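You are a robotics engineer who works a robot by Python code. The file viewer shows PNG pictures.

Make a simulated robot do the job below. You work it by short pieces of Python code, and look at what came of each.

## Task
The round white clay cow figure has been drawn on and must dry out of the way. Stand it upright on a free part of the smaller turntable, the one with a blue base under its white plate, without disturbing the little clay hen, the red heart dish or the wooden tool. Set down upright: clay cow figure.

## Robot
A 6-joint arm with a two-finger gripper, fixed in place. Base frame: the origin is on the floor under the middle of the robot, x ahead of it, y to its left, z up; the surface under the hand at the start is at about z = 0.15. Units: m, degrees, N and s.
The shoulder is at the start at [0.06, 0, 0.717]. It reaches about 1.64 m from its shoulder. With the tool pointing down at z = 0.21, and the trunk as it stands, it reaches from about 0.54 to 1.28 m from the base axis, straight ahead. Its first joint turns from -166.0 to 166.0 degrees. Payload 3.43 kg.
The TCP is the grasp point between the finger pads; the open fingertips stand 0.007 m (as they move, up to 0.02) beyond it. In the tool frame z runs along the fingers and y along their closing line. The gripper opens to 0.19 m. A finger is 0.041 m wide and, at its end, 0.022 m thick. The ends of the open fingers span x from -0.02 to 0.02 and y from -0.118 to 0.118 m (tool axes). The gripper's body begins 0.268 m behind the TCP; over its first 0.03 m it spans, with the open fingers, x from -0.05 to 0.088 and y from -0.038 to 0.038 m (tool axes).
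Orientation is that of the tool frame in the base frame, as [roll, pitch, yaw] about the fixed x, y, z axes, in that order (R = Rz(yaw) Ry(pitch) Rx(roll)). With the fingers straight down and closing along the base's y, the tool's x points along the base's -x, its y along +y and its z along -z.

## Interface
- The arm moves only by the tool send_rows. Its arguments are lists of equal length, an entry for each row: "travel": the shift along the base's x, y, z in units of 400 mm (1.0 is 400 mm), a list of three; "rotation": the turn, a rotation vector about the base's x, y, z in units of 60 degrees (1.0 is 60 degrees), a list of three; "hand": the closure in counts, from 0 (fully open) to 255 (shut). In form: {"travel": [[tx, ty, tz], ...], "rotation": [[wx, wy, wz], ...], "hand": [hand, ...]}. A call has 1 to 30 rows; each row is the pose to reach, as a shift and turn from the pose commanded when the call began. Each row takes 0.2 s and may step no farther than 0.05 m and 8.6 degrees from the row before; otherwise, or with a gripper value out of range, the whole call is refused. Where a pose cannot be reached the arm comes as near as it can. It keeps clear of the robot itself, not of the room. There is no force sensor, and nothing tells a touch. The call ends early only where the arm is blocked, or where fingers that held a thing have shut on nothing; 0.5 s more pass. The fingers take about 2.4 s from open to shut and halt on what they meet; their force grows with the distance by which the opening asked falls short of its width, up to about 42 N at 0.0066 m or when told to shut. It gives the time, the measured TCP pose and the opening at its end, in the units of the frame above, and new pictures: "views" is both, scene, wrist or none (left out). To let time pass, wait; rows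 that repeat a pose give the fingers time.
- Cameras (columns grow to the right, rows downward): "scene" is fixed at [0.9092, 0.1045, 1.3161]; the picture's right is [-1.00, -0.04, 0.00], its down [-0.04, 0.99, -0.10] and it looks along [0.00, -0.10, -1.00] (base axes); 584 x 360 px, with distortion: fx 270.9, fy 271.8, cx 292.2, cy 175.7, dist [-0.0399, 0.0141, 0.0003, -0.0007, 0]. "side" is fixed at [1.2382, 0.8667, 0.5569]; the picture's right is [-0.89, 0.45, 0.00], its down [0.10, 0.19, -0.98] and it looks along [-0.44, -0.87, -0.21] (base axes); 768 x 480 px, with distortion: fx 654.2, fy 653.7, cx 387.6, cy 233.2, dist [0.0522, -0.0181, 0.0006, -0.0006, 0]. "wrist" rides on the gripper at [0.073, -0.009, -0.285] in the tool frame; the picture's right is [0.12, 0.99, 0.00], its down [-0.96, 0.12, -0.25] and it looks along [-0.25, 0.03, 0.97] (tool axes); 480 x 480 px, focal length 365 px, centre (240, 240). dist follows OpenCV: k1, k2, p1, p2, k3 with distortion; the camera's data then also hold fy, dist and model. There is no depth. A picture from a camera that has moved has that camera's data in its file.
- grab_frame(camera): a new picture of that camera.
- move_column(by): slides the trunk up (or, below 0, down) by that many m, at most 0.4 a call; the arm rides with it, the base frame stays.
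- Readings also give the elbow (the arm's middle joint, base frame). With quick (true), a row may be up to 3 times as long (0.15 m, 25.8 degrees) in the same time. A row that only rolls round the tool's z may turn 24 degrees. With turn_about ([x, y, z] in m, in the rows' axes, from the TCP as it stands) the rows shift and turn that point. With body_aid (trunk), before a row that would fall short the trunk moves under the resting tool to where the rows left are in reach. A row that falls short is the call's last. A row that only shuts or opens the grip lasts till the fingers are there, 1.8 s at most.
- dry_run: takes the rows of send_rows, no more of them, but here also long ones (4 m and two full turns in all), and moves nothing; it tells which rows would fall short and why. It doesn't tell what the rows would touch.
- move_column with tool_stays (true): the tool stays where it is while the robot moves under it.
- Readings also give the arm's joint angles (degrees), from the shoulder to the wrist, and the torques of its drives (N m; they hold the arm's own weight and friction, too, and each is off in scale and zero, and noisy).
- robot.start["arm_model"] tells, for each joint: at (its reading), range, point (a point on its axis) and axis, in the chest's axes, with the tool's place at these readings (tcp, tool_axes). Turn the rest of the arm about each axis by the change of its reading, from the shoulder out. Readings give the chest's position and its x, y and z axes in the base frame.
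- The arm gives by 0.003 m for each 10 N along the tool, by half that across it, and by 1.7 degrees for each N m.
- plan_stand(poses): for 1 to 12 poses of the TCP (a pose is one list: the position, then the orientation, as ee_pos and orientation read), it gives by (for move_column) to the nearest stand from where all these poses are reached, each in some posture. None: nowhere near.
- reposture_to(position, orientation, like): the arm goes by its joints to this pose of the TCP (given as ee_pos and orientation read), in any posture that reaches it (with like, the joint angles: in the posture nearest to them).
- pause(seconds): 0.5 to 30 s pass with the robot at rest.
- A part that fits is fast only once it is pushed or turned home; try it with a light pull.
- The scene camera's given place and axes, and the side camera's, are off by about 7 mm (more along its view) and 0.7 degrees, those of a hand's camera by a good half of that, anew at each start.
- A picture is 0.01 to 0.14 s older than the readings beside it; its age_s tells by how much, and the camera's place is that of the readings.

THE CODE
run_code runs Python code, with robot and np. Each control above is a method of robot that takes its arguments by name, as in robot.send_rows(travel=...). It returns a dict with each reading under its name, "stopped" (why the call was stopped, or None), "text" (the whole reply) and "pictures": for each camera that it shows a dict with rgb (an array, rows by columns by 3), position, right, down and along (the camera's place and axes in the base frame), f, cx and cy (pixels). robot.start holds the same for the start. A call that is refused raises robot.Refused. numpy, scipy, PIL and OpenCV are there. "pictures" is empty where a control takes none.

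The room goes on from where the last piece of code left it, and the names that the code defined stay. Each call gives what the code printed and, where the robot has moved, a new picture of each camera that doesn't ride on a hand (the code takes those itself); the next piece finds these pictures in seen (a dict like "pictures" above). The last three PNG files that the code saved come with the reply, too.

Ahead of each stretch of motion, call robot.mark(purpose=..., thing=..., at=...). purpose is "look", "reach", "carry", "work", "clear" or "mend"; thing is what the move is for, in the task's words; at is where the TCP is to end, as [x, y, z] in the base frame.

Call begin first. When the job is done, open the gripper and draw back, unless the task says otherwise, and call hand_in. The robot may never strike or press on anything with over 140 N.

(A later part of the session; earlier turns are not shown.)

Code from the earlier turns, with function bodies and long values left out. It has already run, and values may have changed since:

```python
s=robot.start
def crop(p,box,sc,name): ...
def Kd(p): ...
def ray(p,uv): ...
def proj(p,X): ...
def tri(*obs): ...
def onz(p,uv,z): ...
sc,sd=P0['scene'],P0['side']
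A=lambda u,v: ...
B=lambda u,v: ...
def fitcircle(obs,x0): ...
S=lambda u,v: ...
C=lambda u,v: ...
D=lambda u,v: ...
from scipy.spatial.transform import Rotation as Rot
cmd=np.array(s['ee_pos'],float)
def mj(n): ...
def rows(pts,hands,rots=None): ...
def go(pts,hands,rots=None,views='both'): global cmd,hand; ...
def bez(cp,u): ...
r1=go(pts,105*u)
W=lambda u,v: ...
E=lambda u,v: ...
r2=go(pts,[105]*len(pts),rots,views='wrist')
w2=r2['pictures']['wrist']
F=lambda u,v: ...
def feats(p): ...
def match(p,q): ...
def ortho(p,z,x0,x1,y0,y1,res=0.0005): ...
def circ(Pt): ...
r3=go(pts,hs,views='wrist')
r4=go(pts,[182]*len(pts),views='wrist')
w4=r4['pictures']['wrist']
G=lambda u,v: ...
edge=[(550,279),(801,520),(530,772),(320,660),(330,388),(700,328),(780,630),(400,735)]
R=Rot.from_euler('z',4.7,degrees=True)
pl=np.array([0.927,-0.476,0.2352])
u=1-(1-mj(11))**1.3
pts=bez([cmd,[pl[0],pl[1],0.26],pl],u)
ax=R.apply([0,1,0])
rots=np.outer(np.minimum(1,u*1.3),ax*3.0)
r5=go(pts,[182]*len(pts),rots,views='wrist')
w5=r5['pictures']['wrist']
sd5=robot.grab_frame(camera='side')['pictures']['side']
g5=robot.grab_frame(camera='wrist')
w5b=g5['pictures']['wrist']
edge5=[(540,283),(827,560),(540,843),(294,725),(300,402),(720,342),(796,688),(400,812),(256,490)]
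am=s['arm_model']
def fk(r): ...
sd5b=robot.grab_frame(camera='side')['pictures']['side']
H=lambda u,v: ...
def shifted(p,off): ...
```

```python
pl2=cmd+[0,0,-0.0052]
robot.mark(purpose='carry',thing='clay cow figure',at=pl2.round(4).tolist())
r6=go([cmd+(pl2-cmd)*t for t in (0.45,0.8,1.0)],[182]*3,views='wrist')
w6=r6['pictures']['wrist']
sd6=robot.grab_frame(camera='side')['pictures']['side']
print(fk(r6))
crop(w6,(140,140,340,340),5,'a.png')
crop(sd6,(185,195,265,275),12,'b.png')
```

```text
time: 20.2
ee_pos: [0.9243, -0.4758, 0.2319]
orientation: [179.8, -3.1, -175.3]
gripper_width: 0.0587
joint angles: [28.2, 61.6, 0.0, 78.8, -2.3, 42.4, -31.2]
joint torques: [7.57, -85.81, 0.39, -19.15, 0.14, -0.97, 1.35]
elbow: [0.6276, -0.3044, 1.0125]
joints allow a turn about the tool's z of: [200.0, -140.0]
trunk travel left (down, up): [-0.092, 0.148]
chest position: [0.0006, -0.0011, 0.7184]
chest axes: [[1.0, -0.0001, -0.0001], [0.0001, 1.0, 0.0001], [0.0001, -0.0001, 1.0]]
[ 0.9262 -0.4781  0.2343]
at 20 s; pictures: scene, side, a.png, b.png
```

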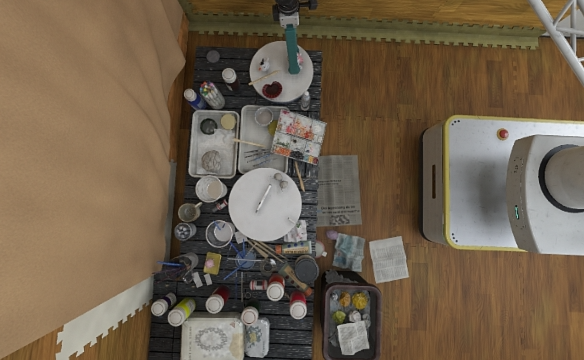

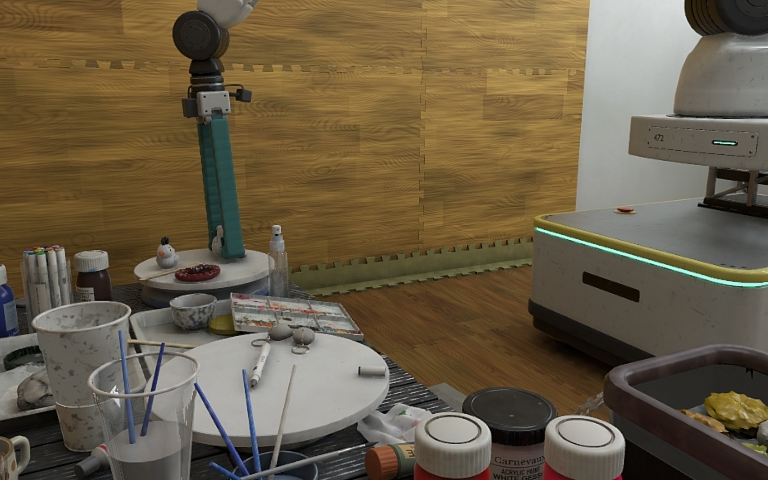

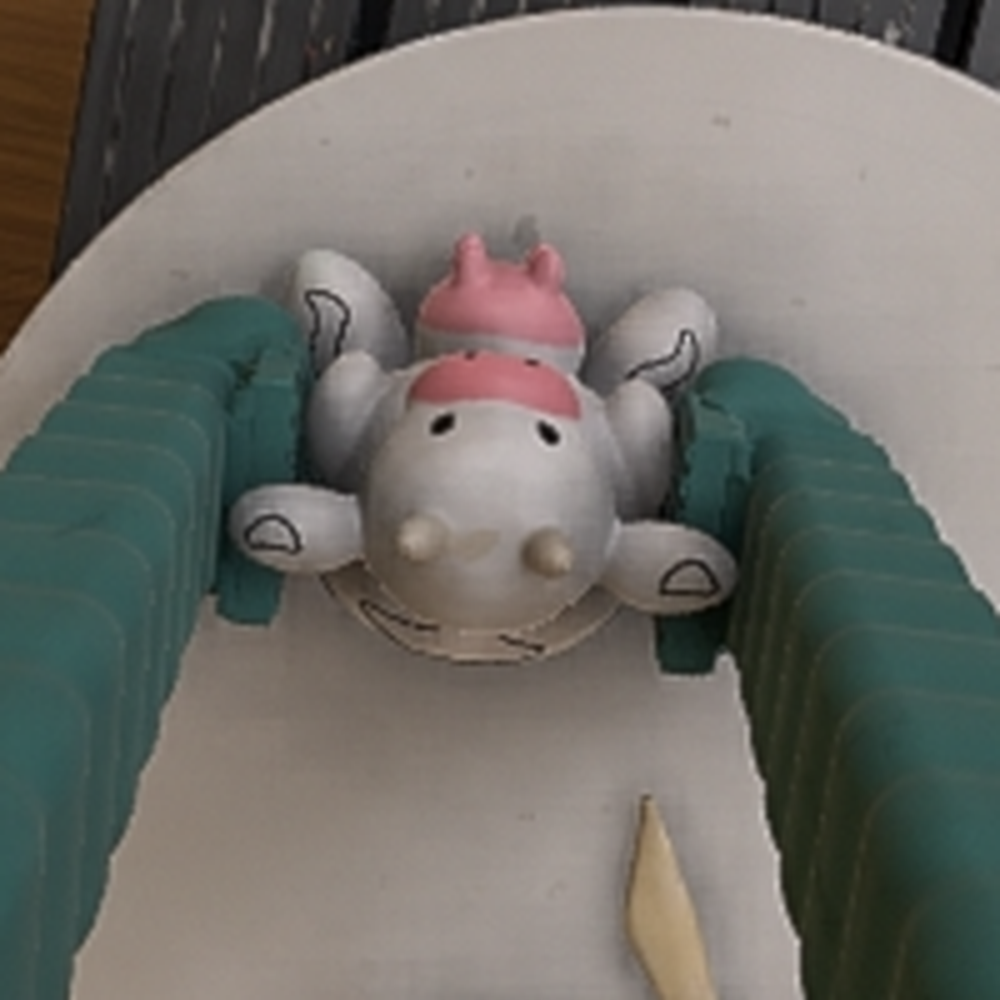

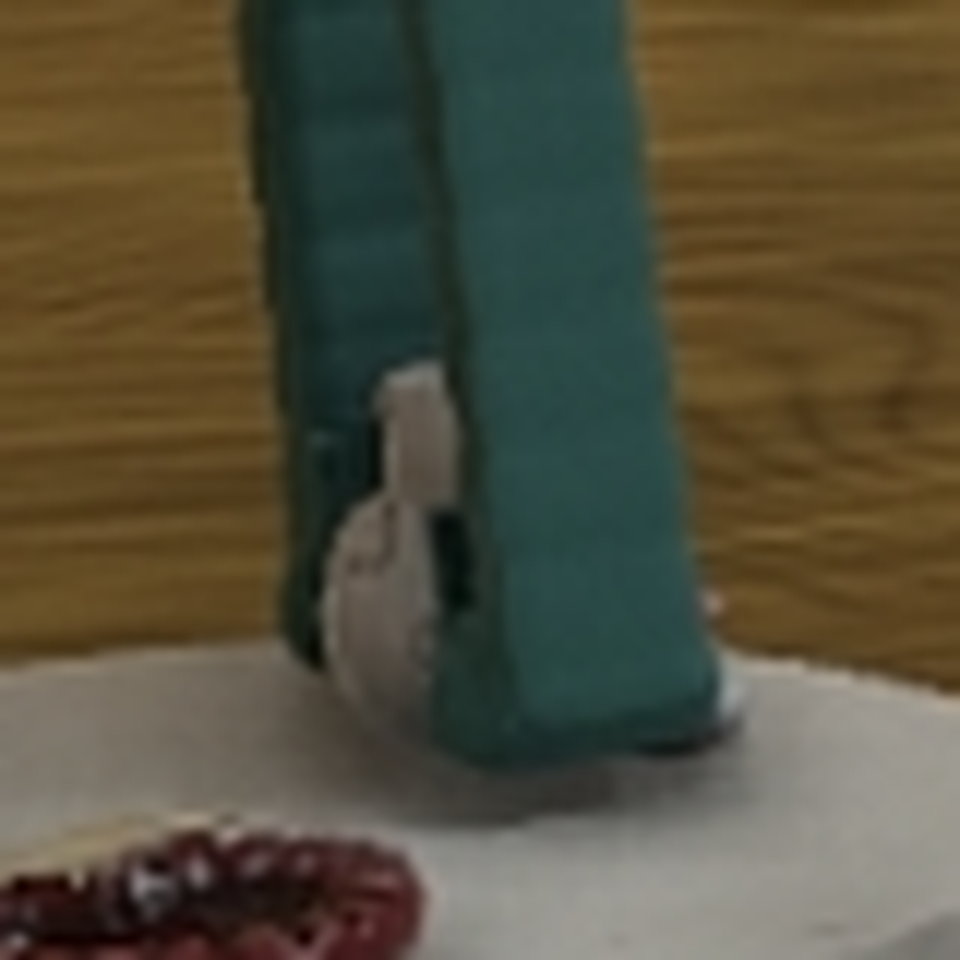

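```python
robot.mark(purpose='clear',thing='clay cow figure',at=[0.927,-0.476,0.38])
hs=[176,170,162,148,130,110]
r7=go([cmd]*len(hs),hs,views='wrist')
w7=r7['pictures']['wrist']
sd7=robot.grab_frame(camera='side')['pictures']['side']
crop(w7,(140,140,340,340),5,'a.png')
crop(sd7,(185,195,265,275),12,'b.png')
```

```text
time: 23.0
ee_pos: [0.927, -0.4766, 0.2312]
orientation: [179.9, -3.0, -175.2]
gripper_width: 0.1084
joint angles: [28.1, 61.6, 0.0, 79.0, -2.4, 41.9, -31.1]
joint torques: [6.78, -87.93, 2.0, -18.57, 0.14, -0.85, 1.31]
elbow: [0.6276, -0.3044, 1.0125]
joints allow a turn about the tool's z of: [200.0, -140.0]
trunk travel left (down, up): [-0.092, 0.148]
chest position: [0.0006, -0.0011, 0.7184]
chest axes: [[1.0, 0.0, -0.0001], [0.0, 1.0, 0.0002], [0.0001, -0.0002, 1.0]]
at 23 s; pictures: scene, side, a.png, b.png
```

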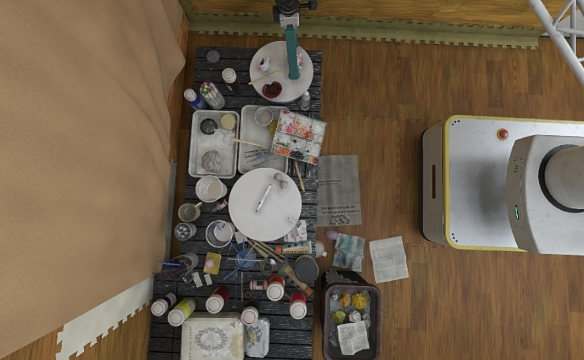

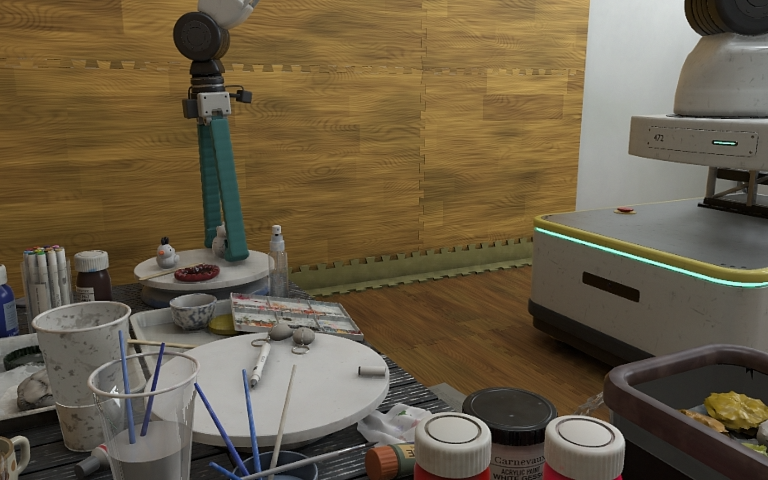

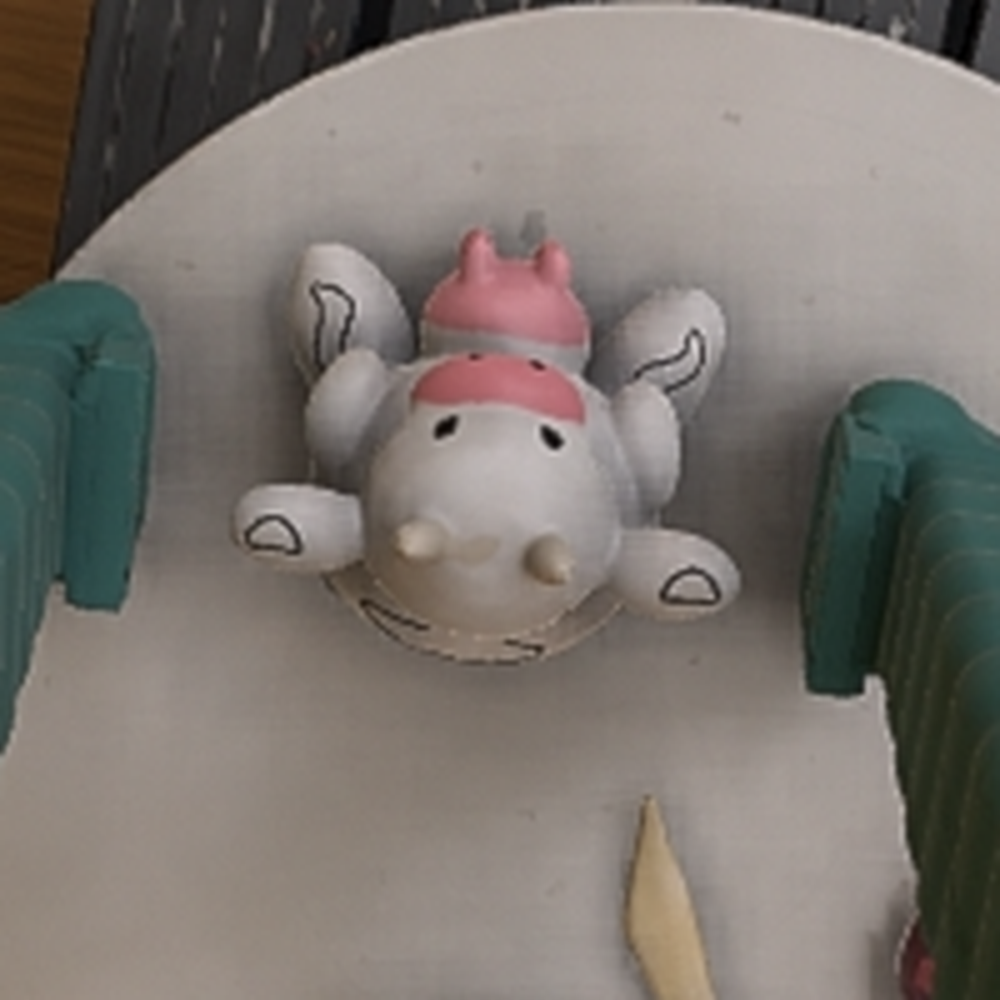

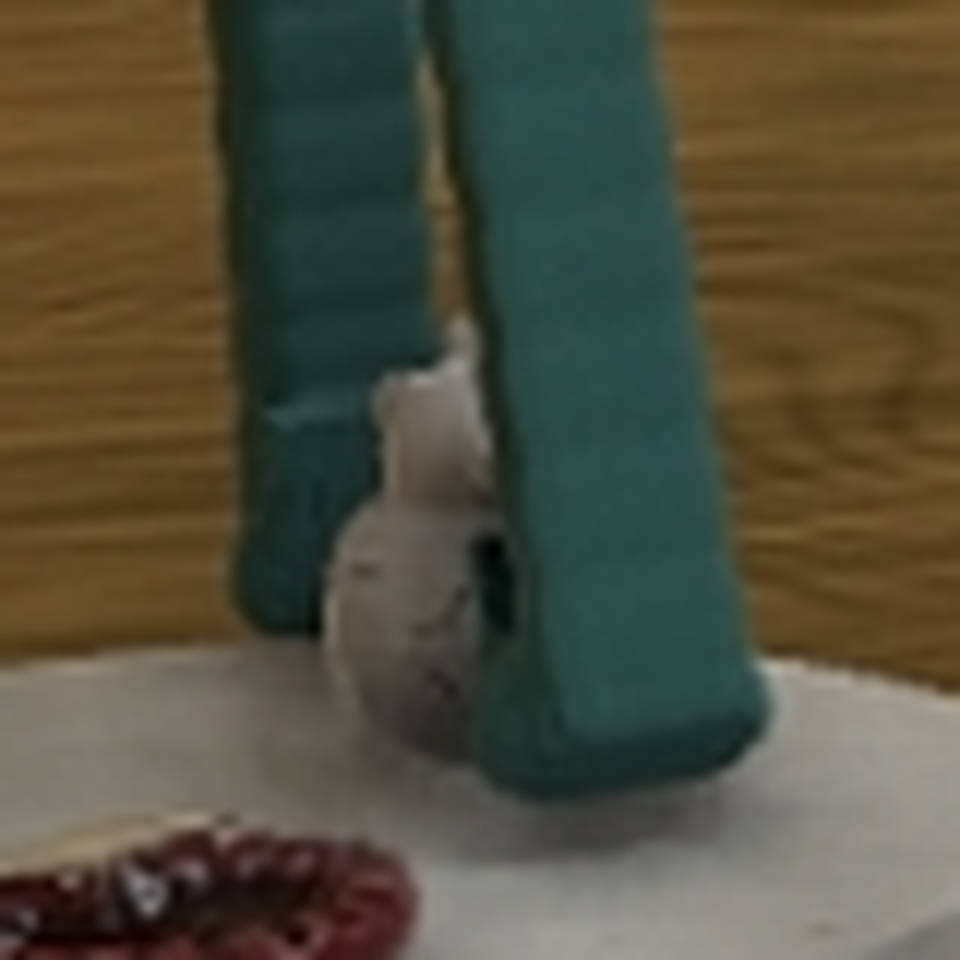

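```python
up=np.array([0.927,-0.476,0.41])
robot.mark(purpose='clear',thing='clay cow figure',at=up.tolist())
u=mj(9)
r8=go(bez([cmd,up],u),[110]*9,views='wrist')
w8=r8['pictures']['wrist']
sd8=robot.grab_frame(camera='side')['pictures']['side']
sc8=robot.grab_frame(camera='scene')['pictures']['scene']
crop(w8,(0,0,480,480),2,'a.png')
crop(np.vstack([sd['rgb'][205:315,120:300],sd8['rgb'][205:315,120:300]]),(0,0,180,220),5,'b.png')
crop(np.hstack([sc['rgb'][20:350,140:340],sc8['rgb'][20:350,140:340]]),(0,0,400,330),3,'c.png')
```

```text
time: 25.4
ee_pos: [0.9259, -0.4764, 0.4084]
orientation: [179.9, -3.0, -175.2]
gripper_width: 0.1084
joint angles: [28.2, 51.7, 0.0, 78.5, -2.0, 52.3, -31.7]
joint torques: [9.02, -84.59, -0.42, -23.39, 0.17, -0.93, 1.12]
elbow: [0.5746, -0.2764, 1.118]
joints allow a turn about the tool's z of: [200.0, -140.0]
trunk travel left (down, up): [-0.092, 0.148]
chest position: [0.0006, -0.0011, 0.7183]
chest axes: [[1.0, 0.0, -0.0001], [0.0, 1.0, 0.0002], [0.0001, -0.0002, 1.0]]
at 25 s; pictures: scene, side, a.png, b.png, c.png
```

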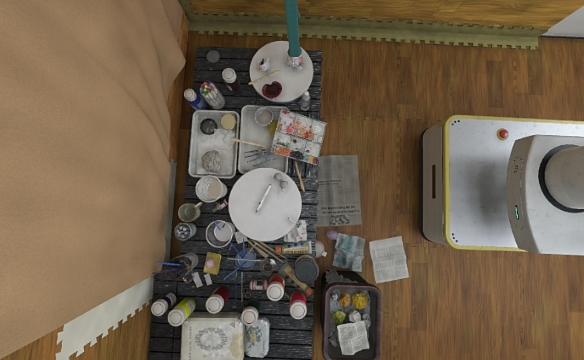

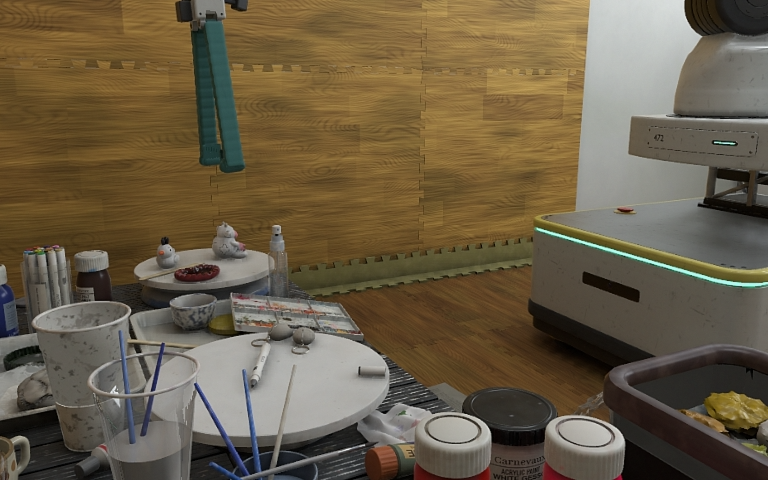

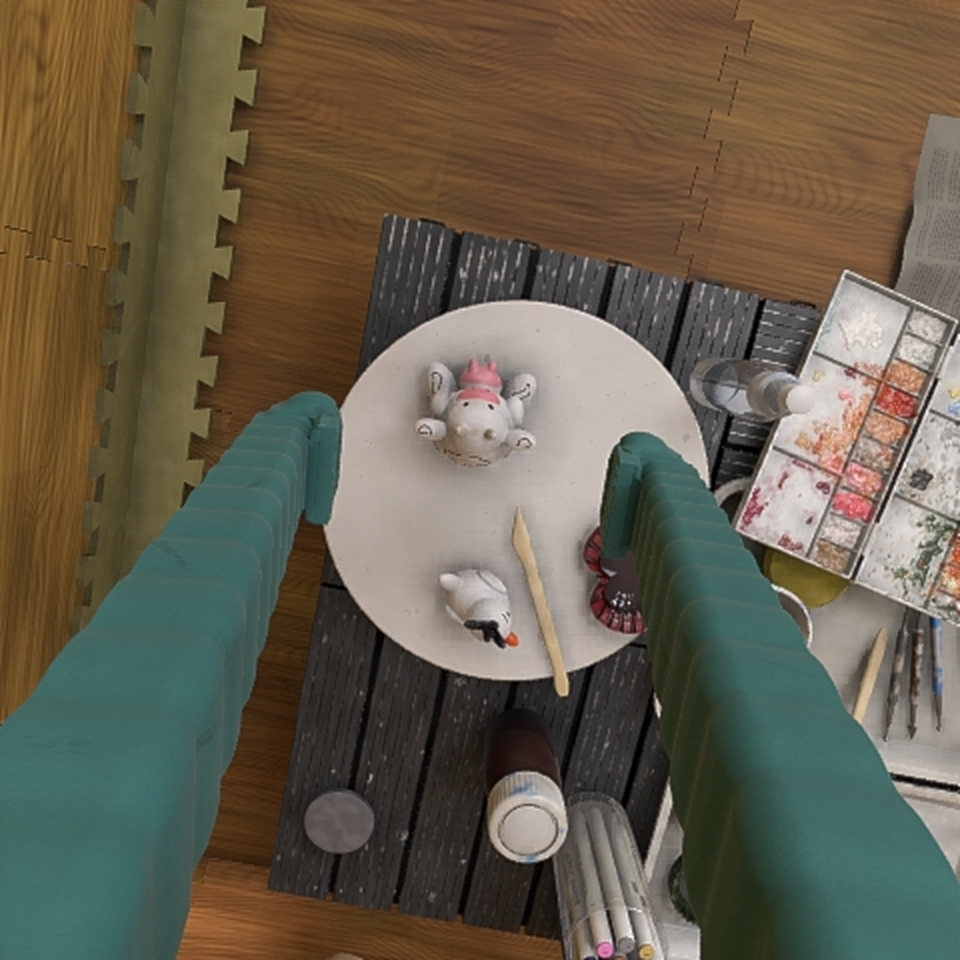

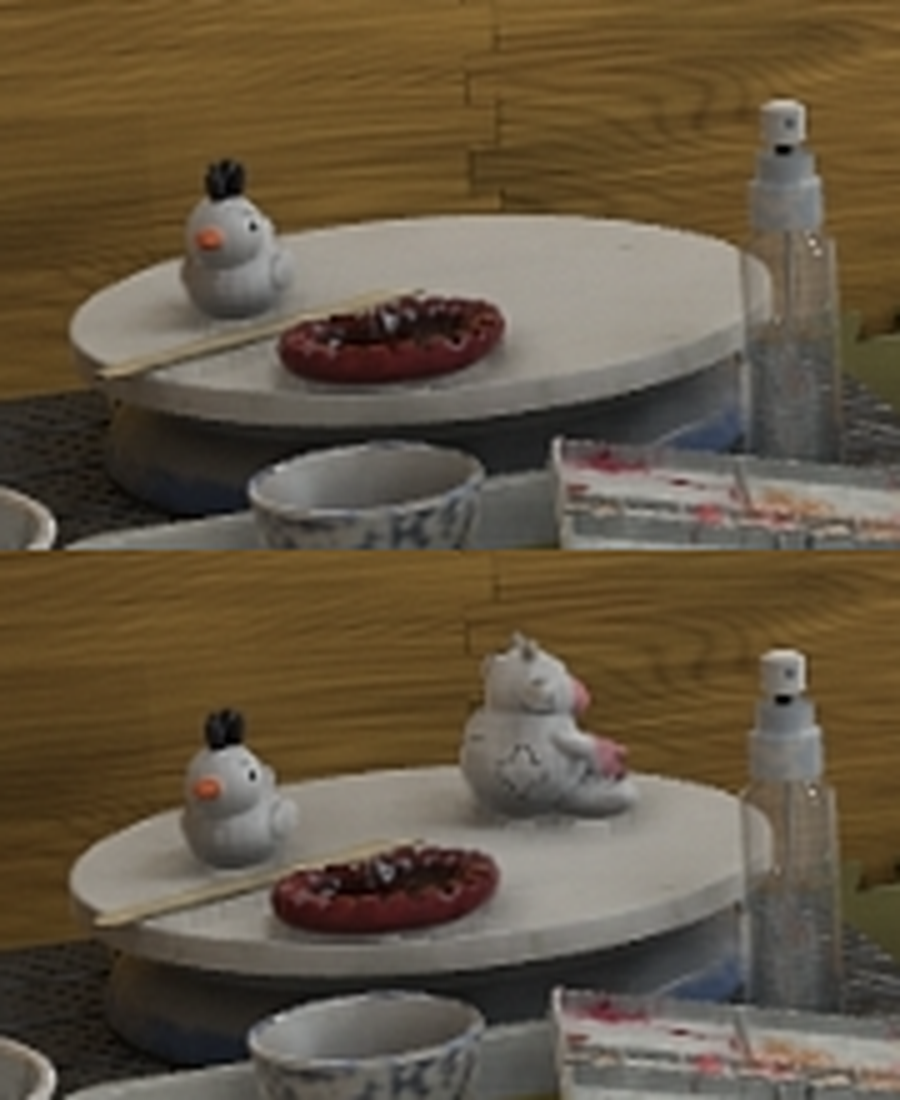

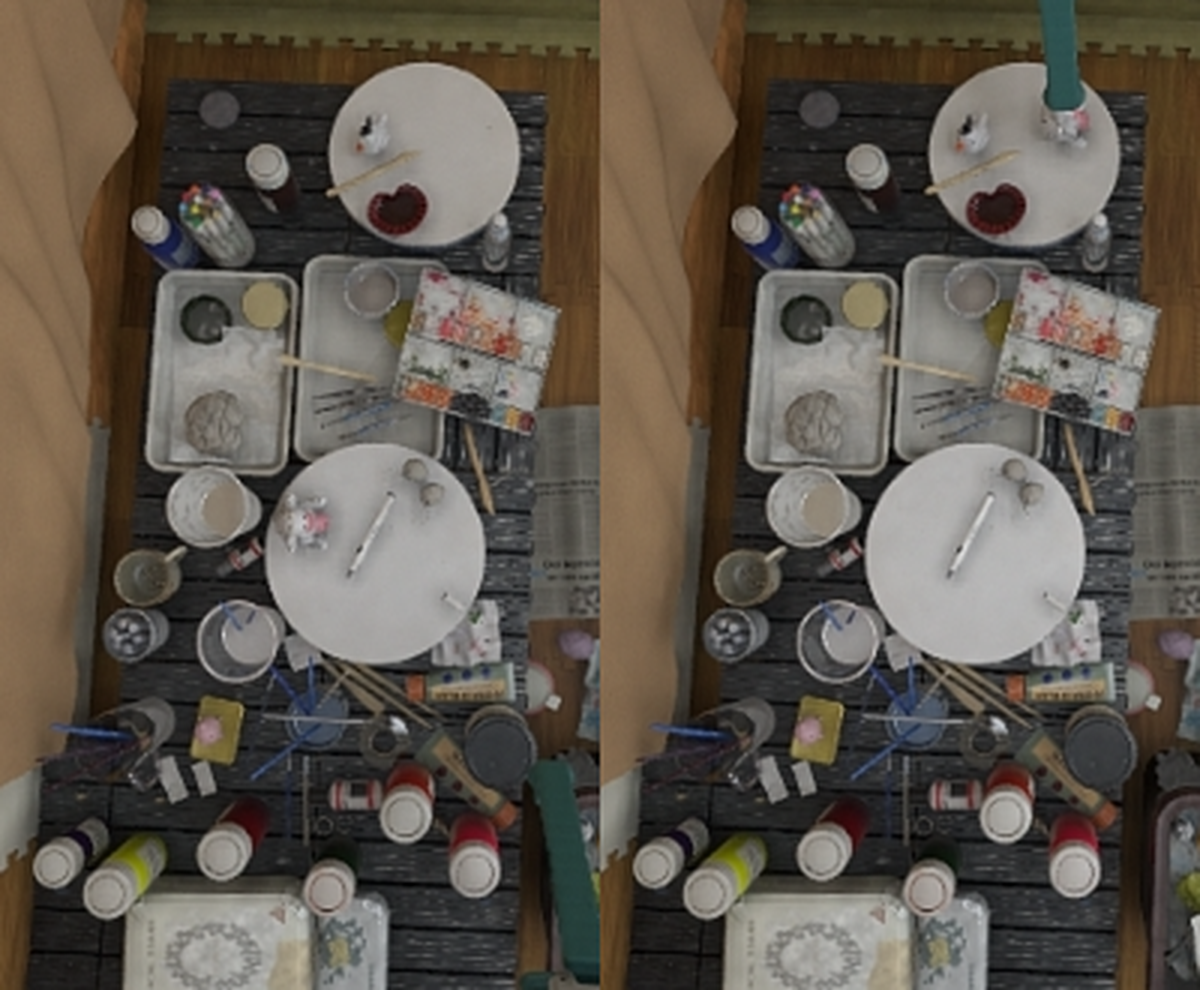

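Request:
hand_in()

```text
Handed in.
```

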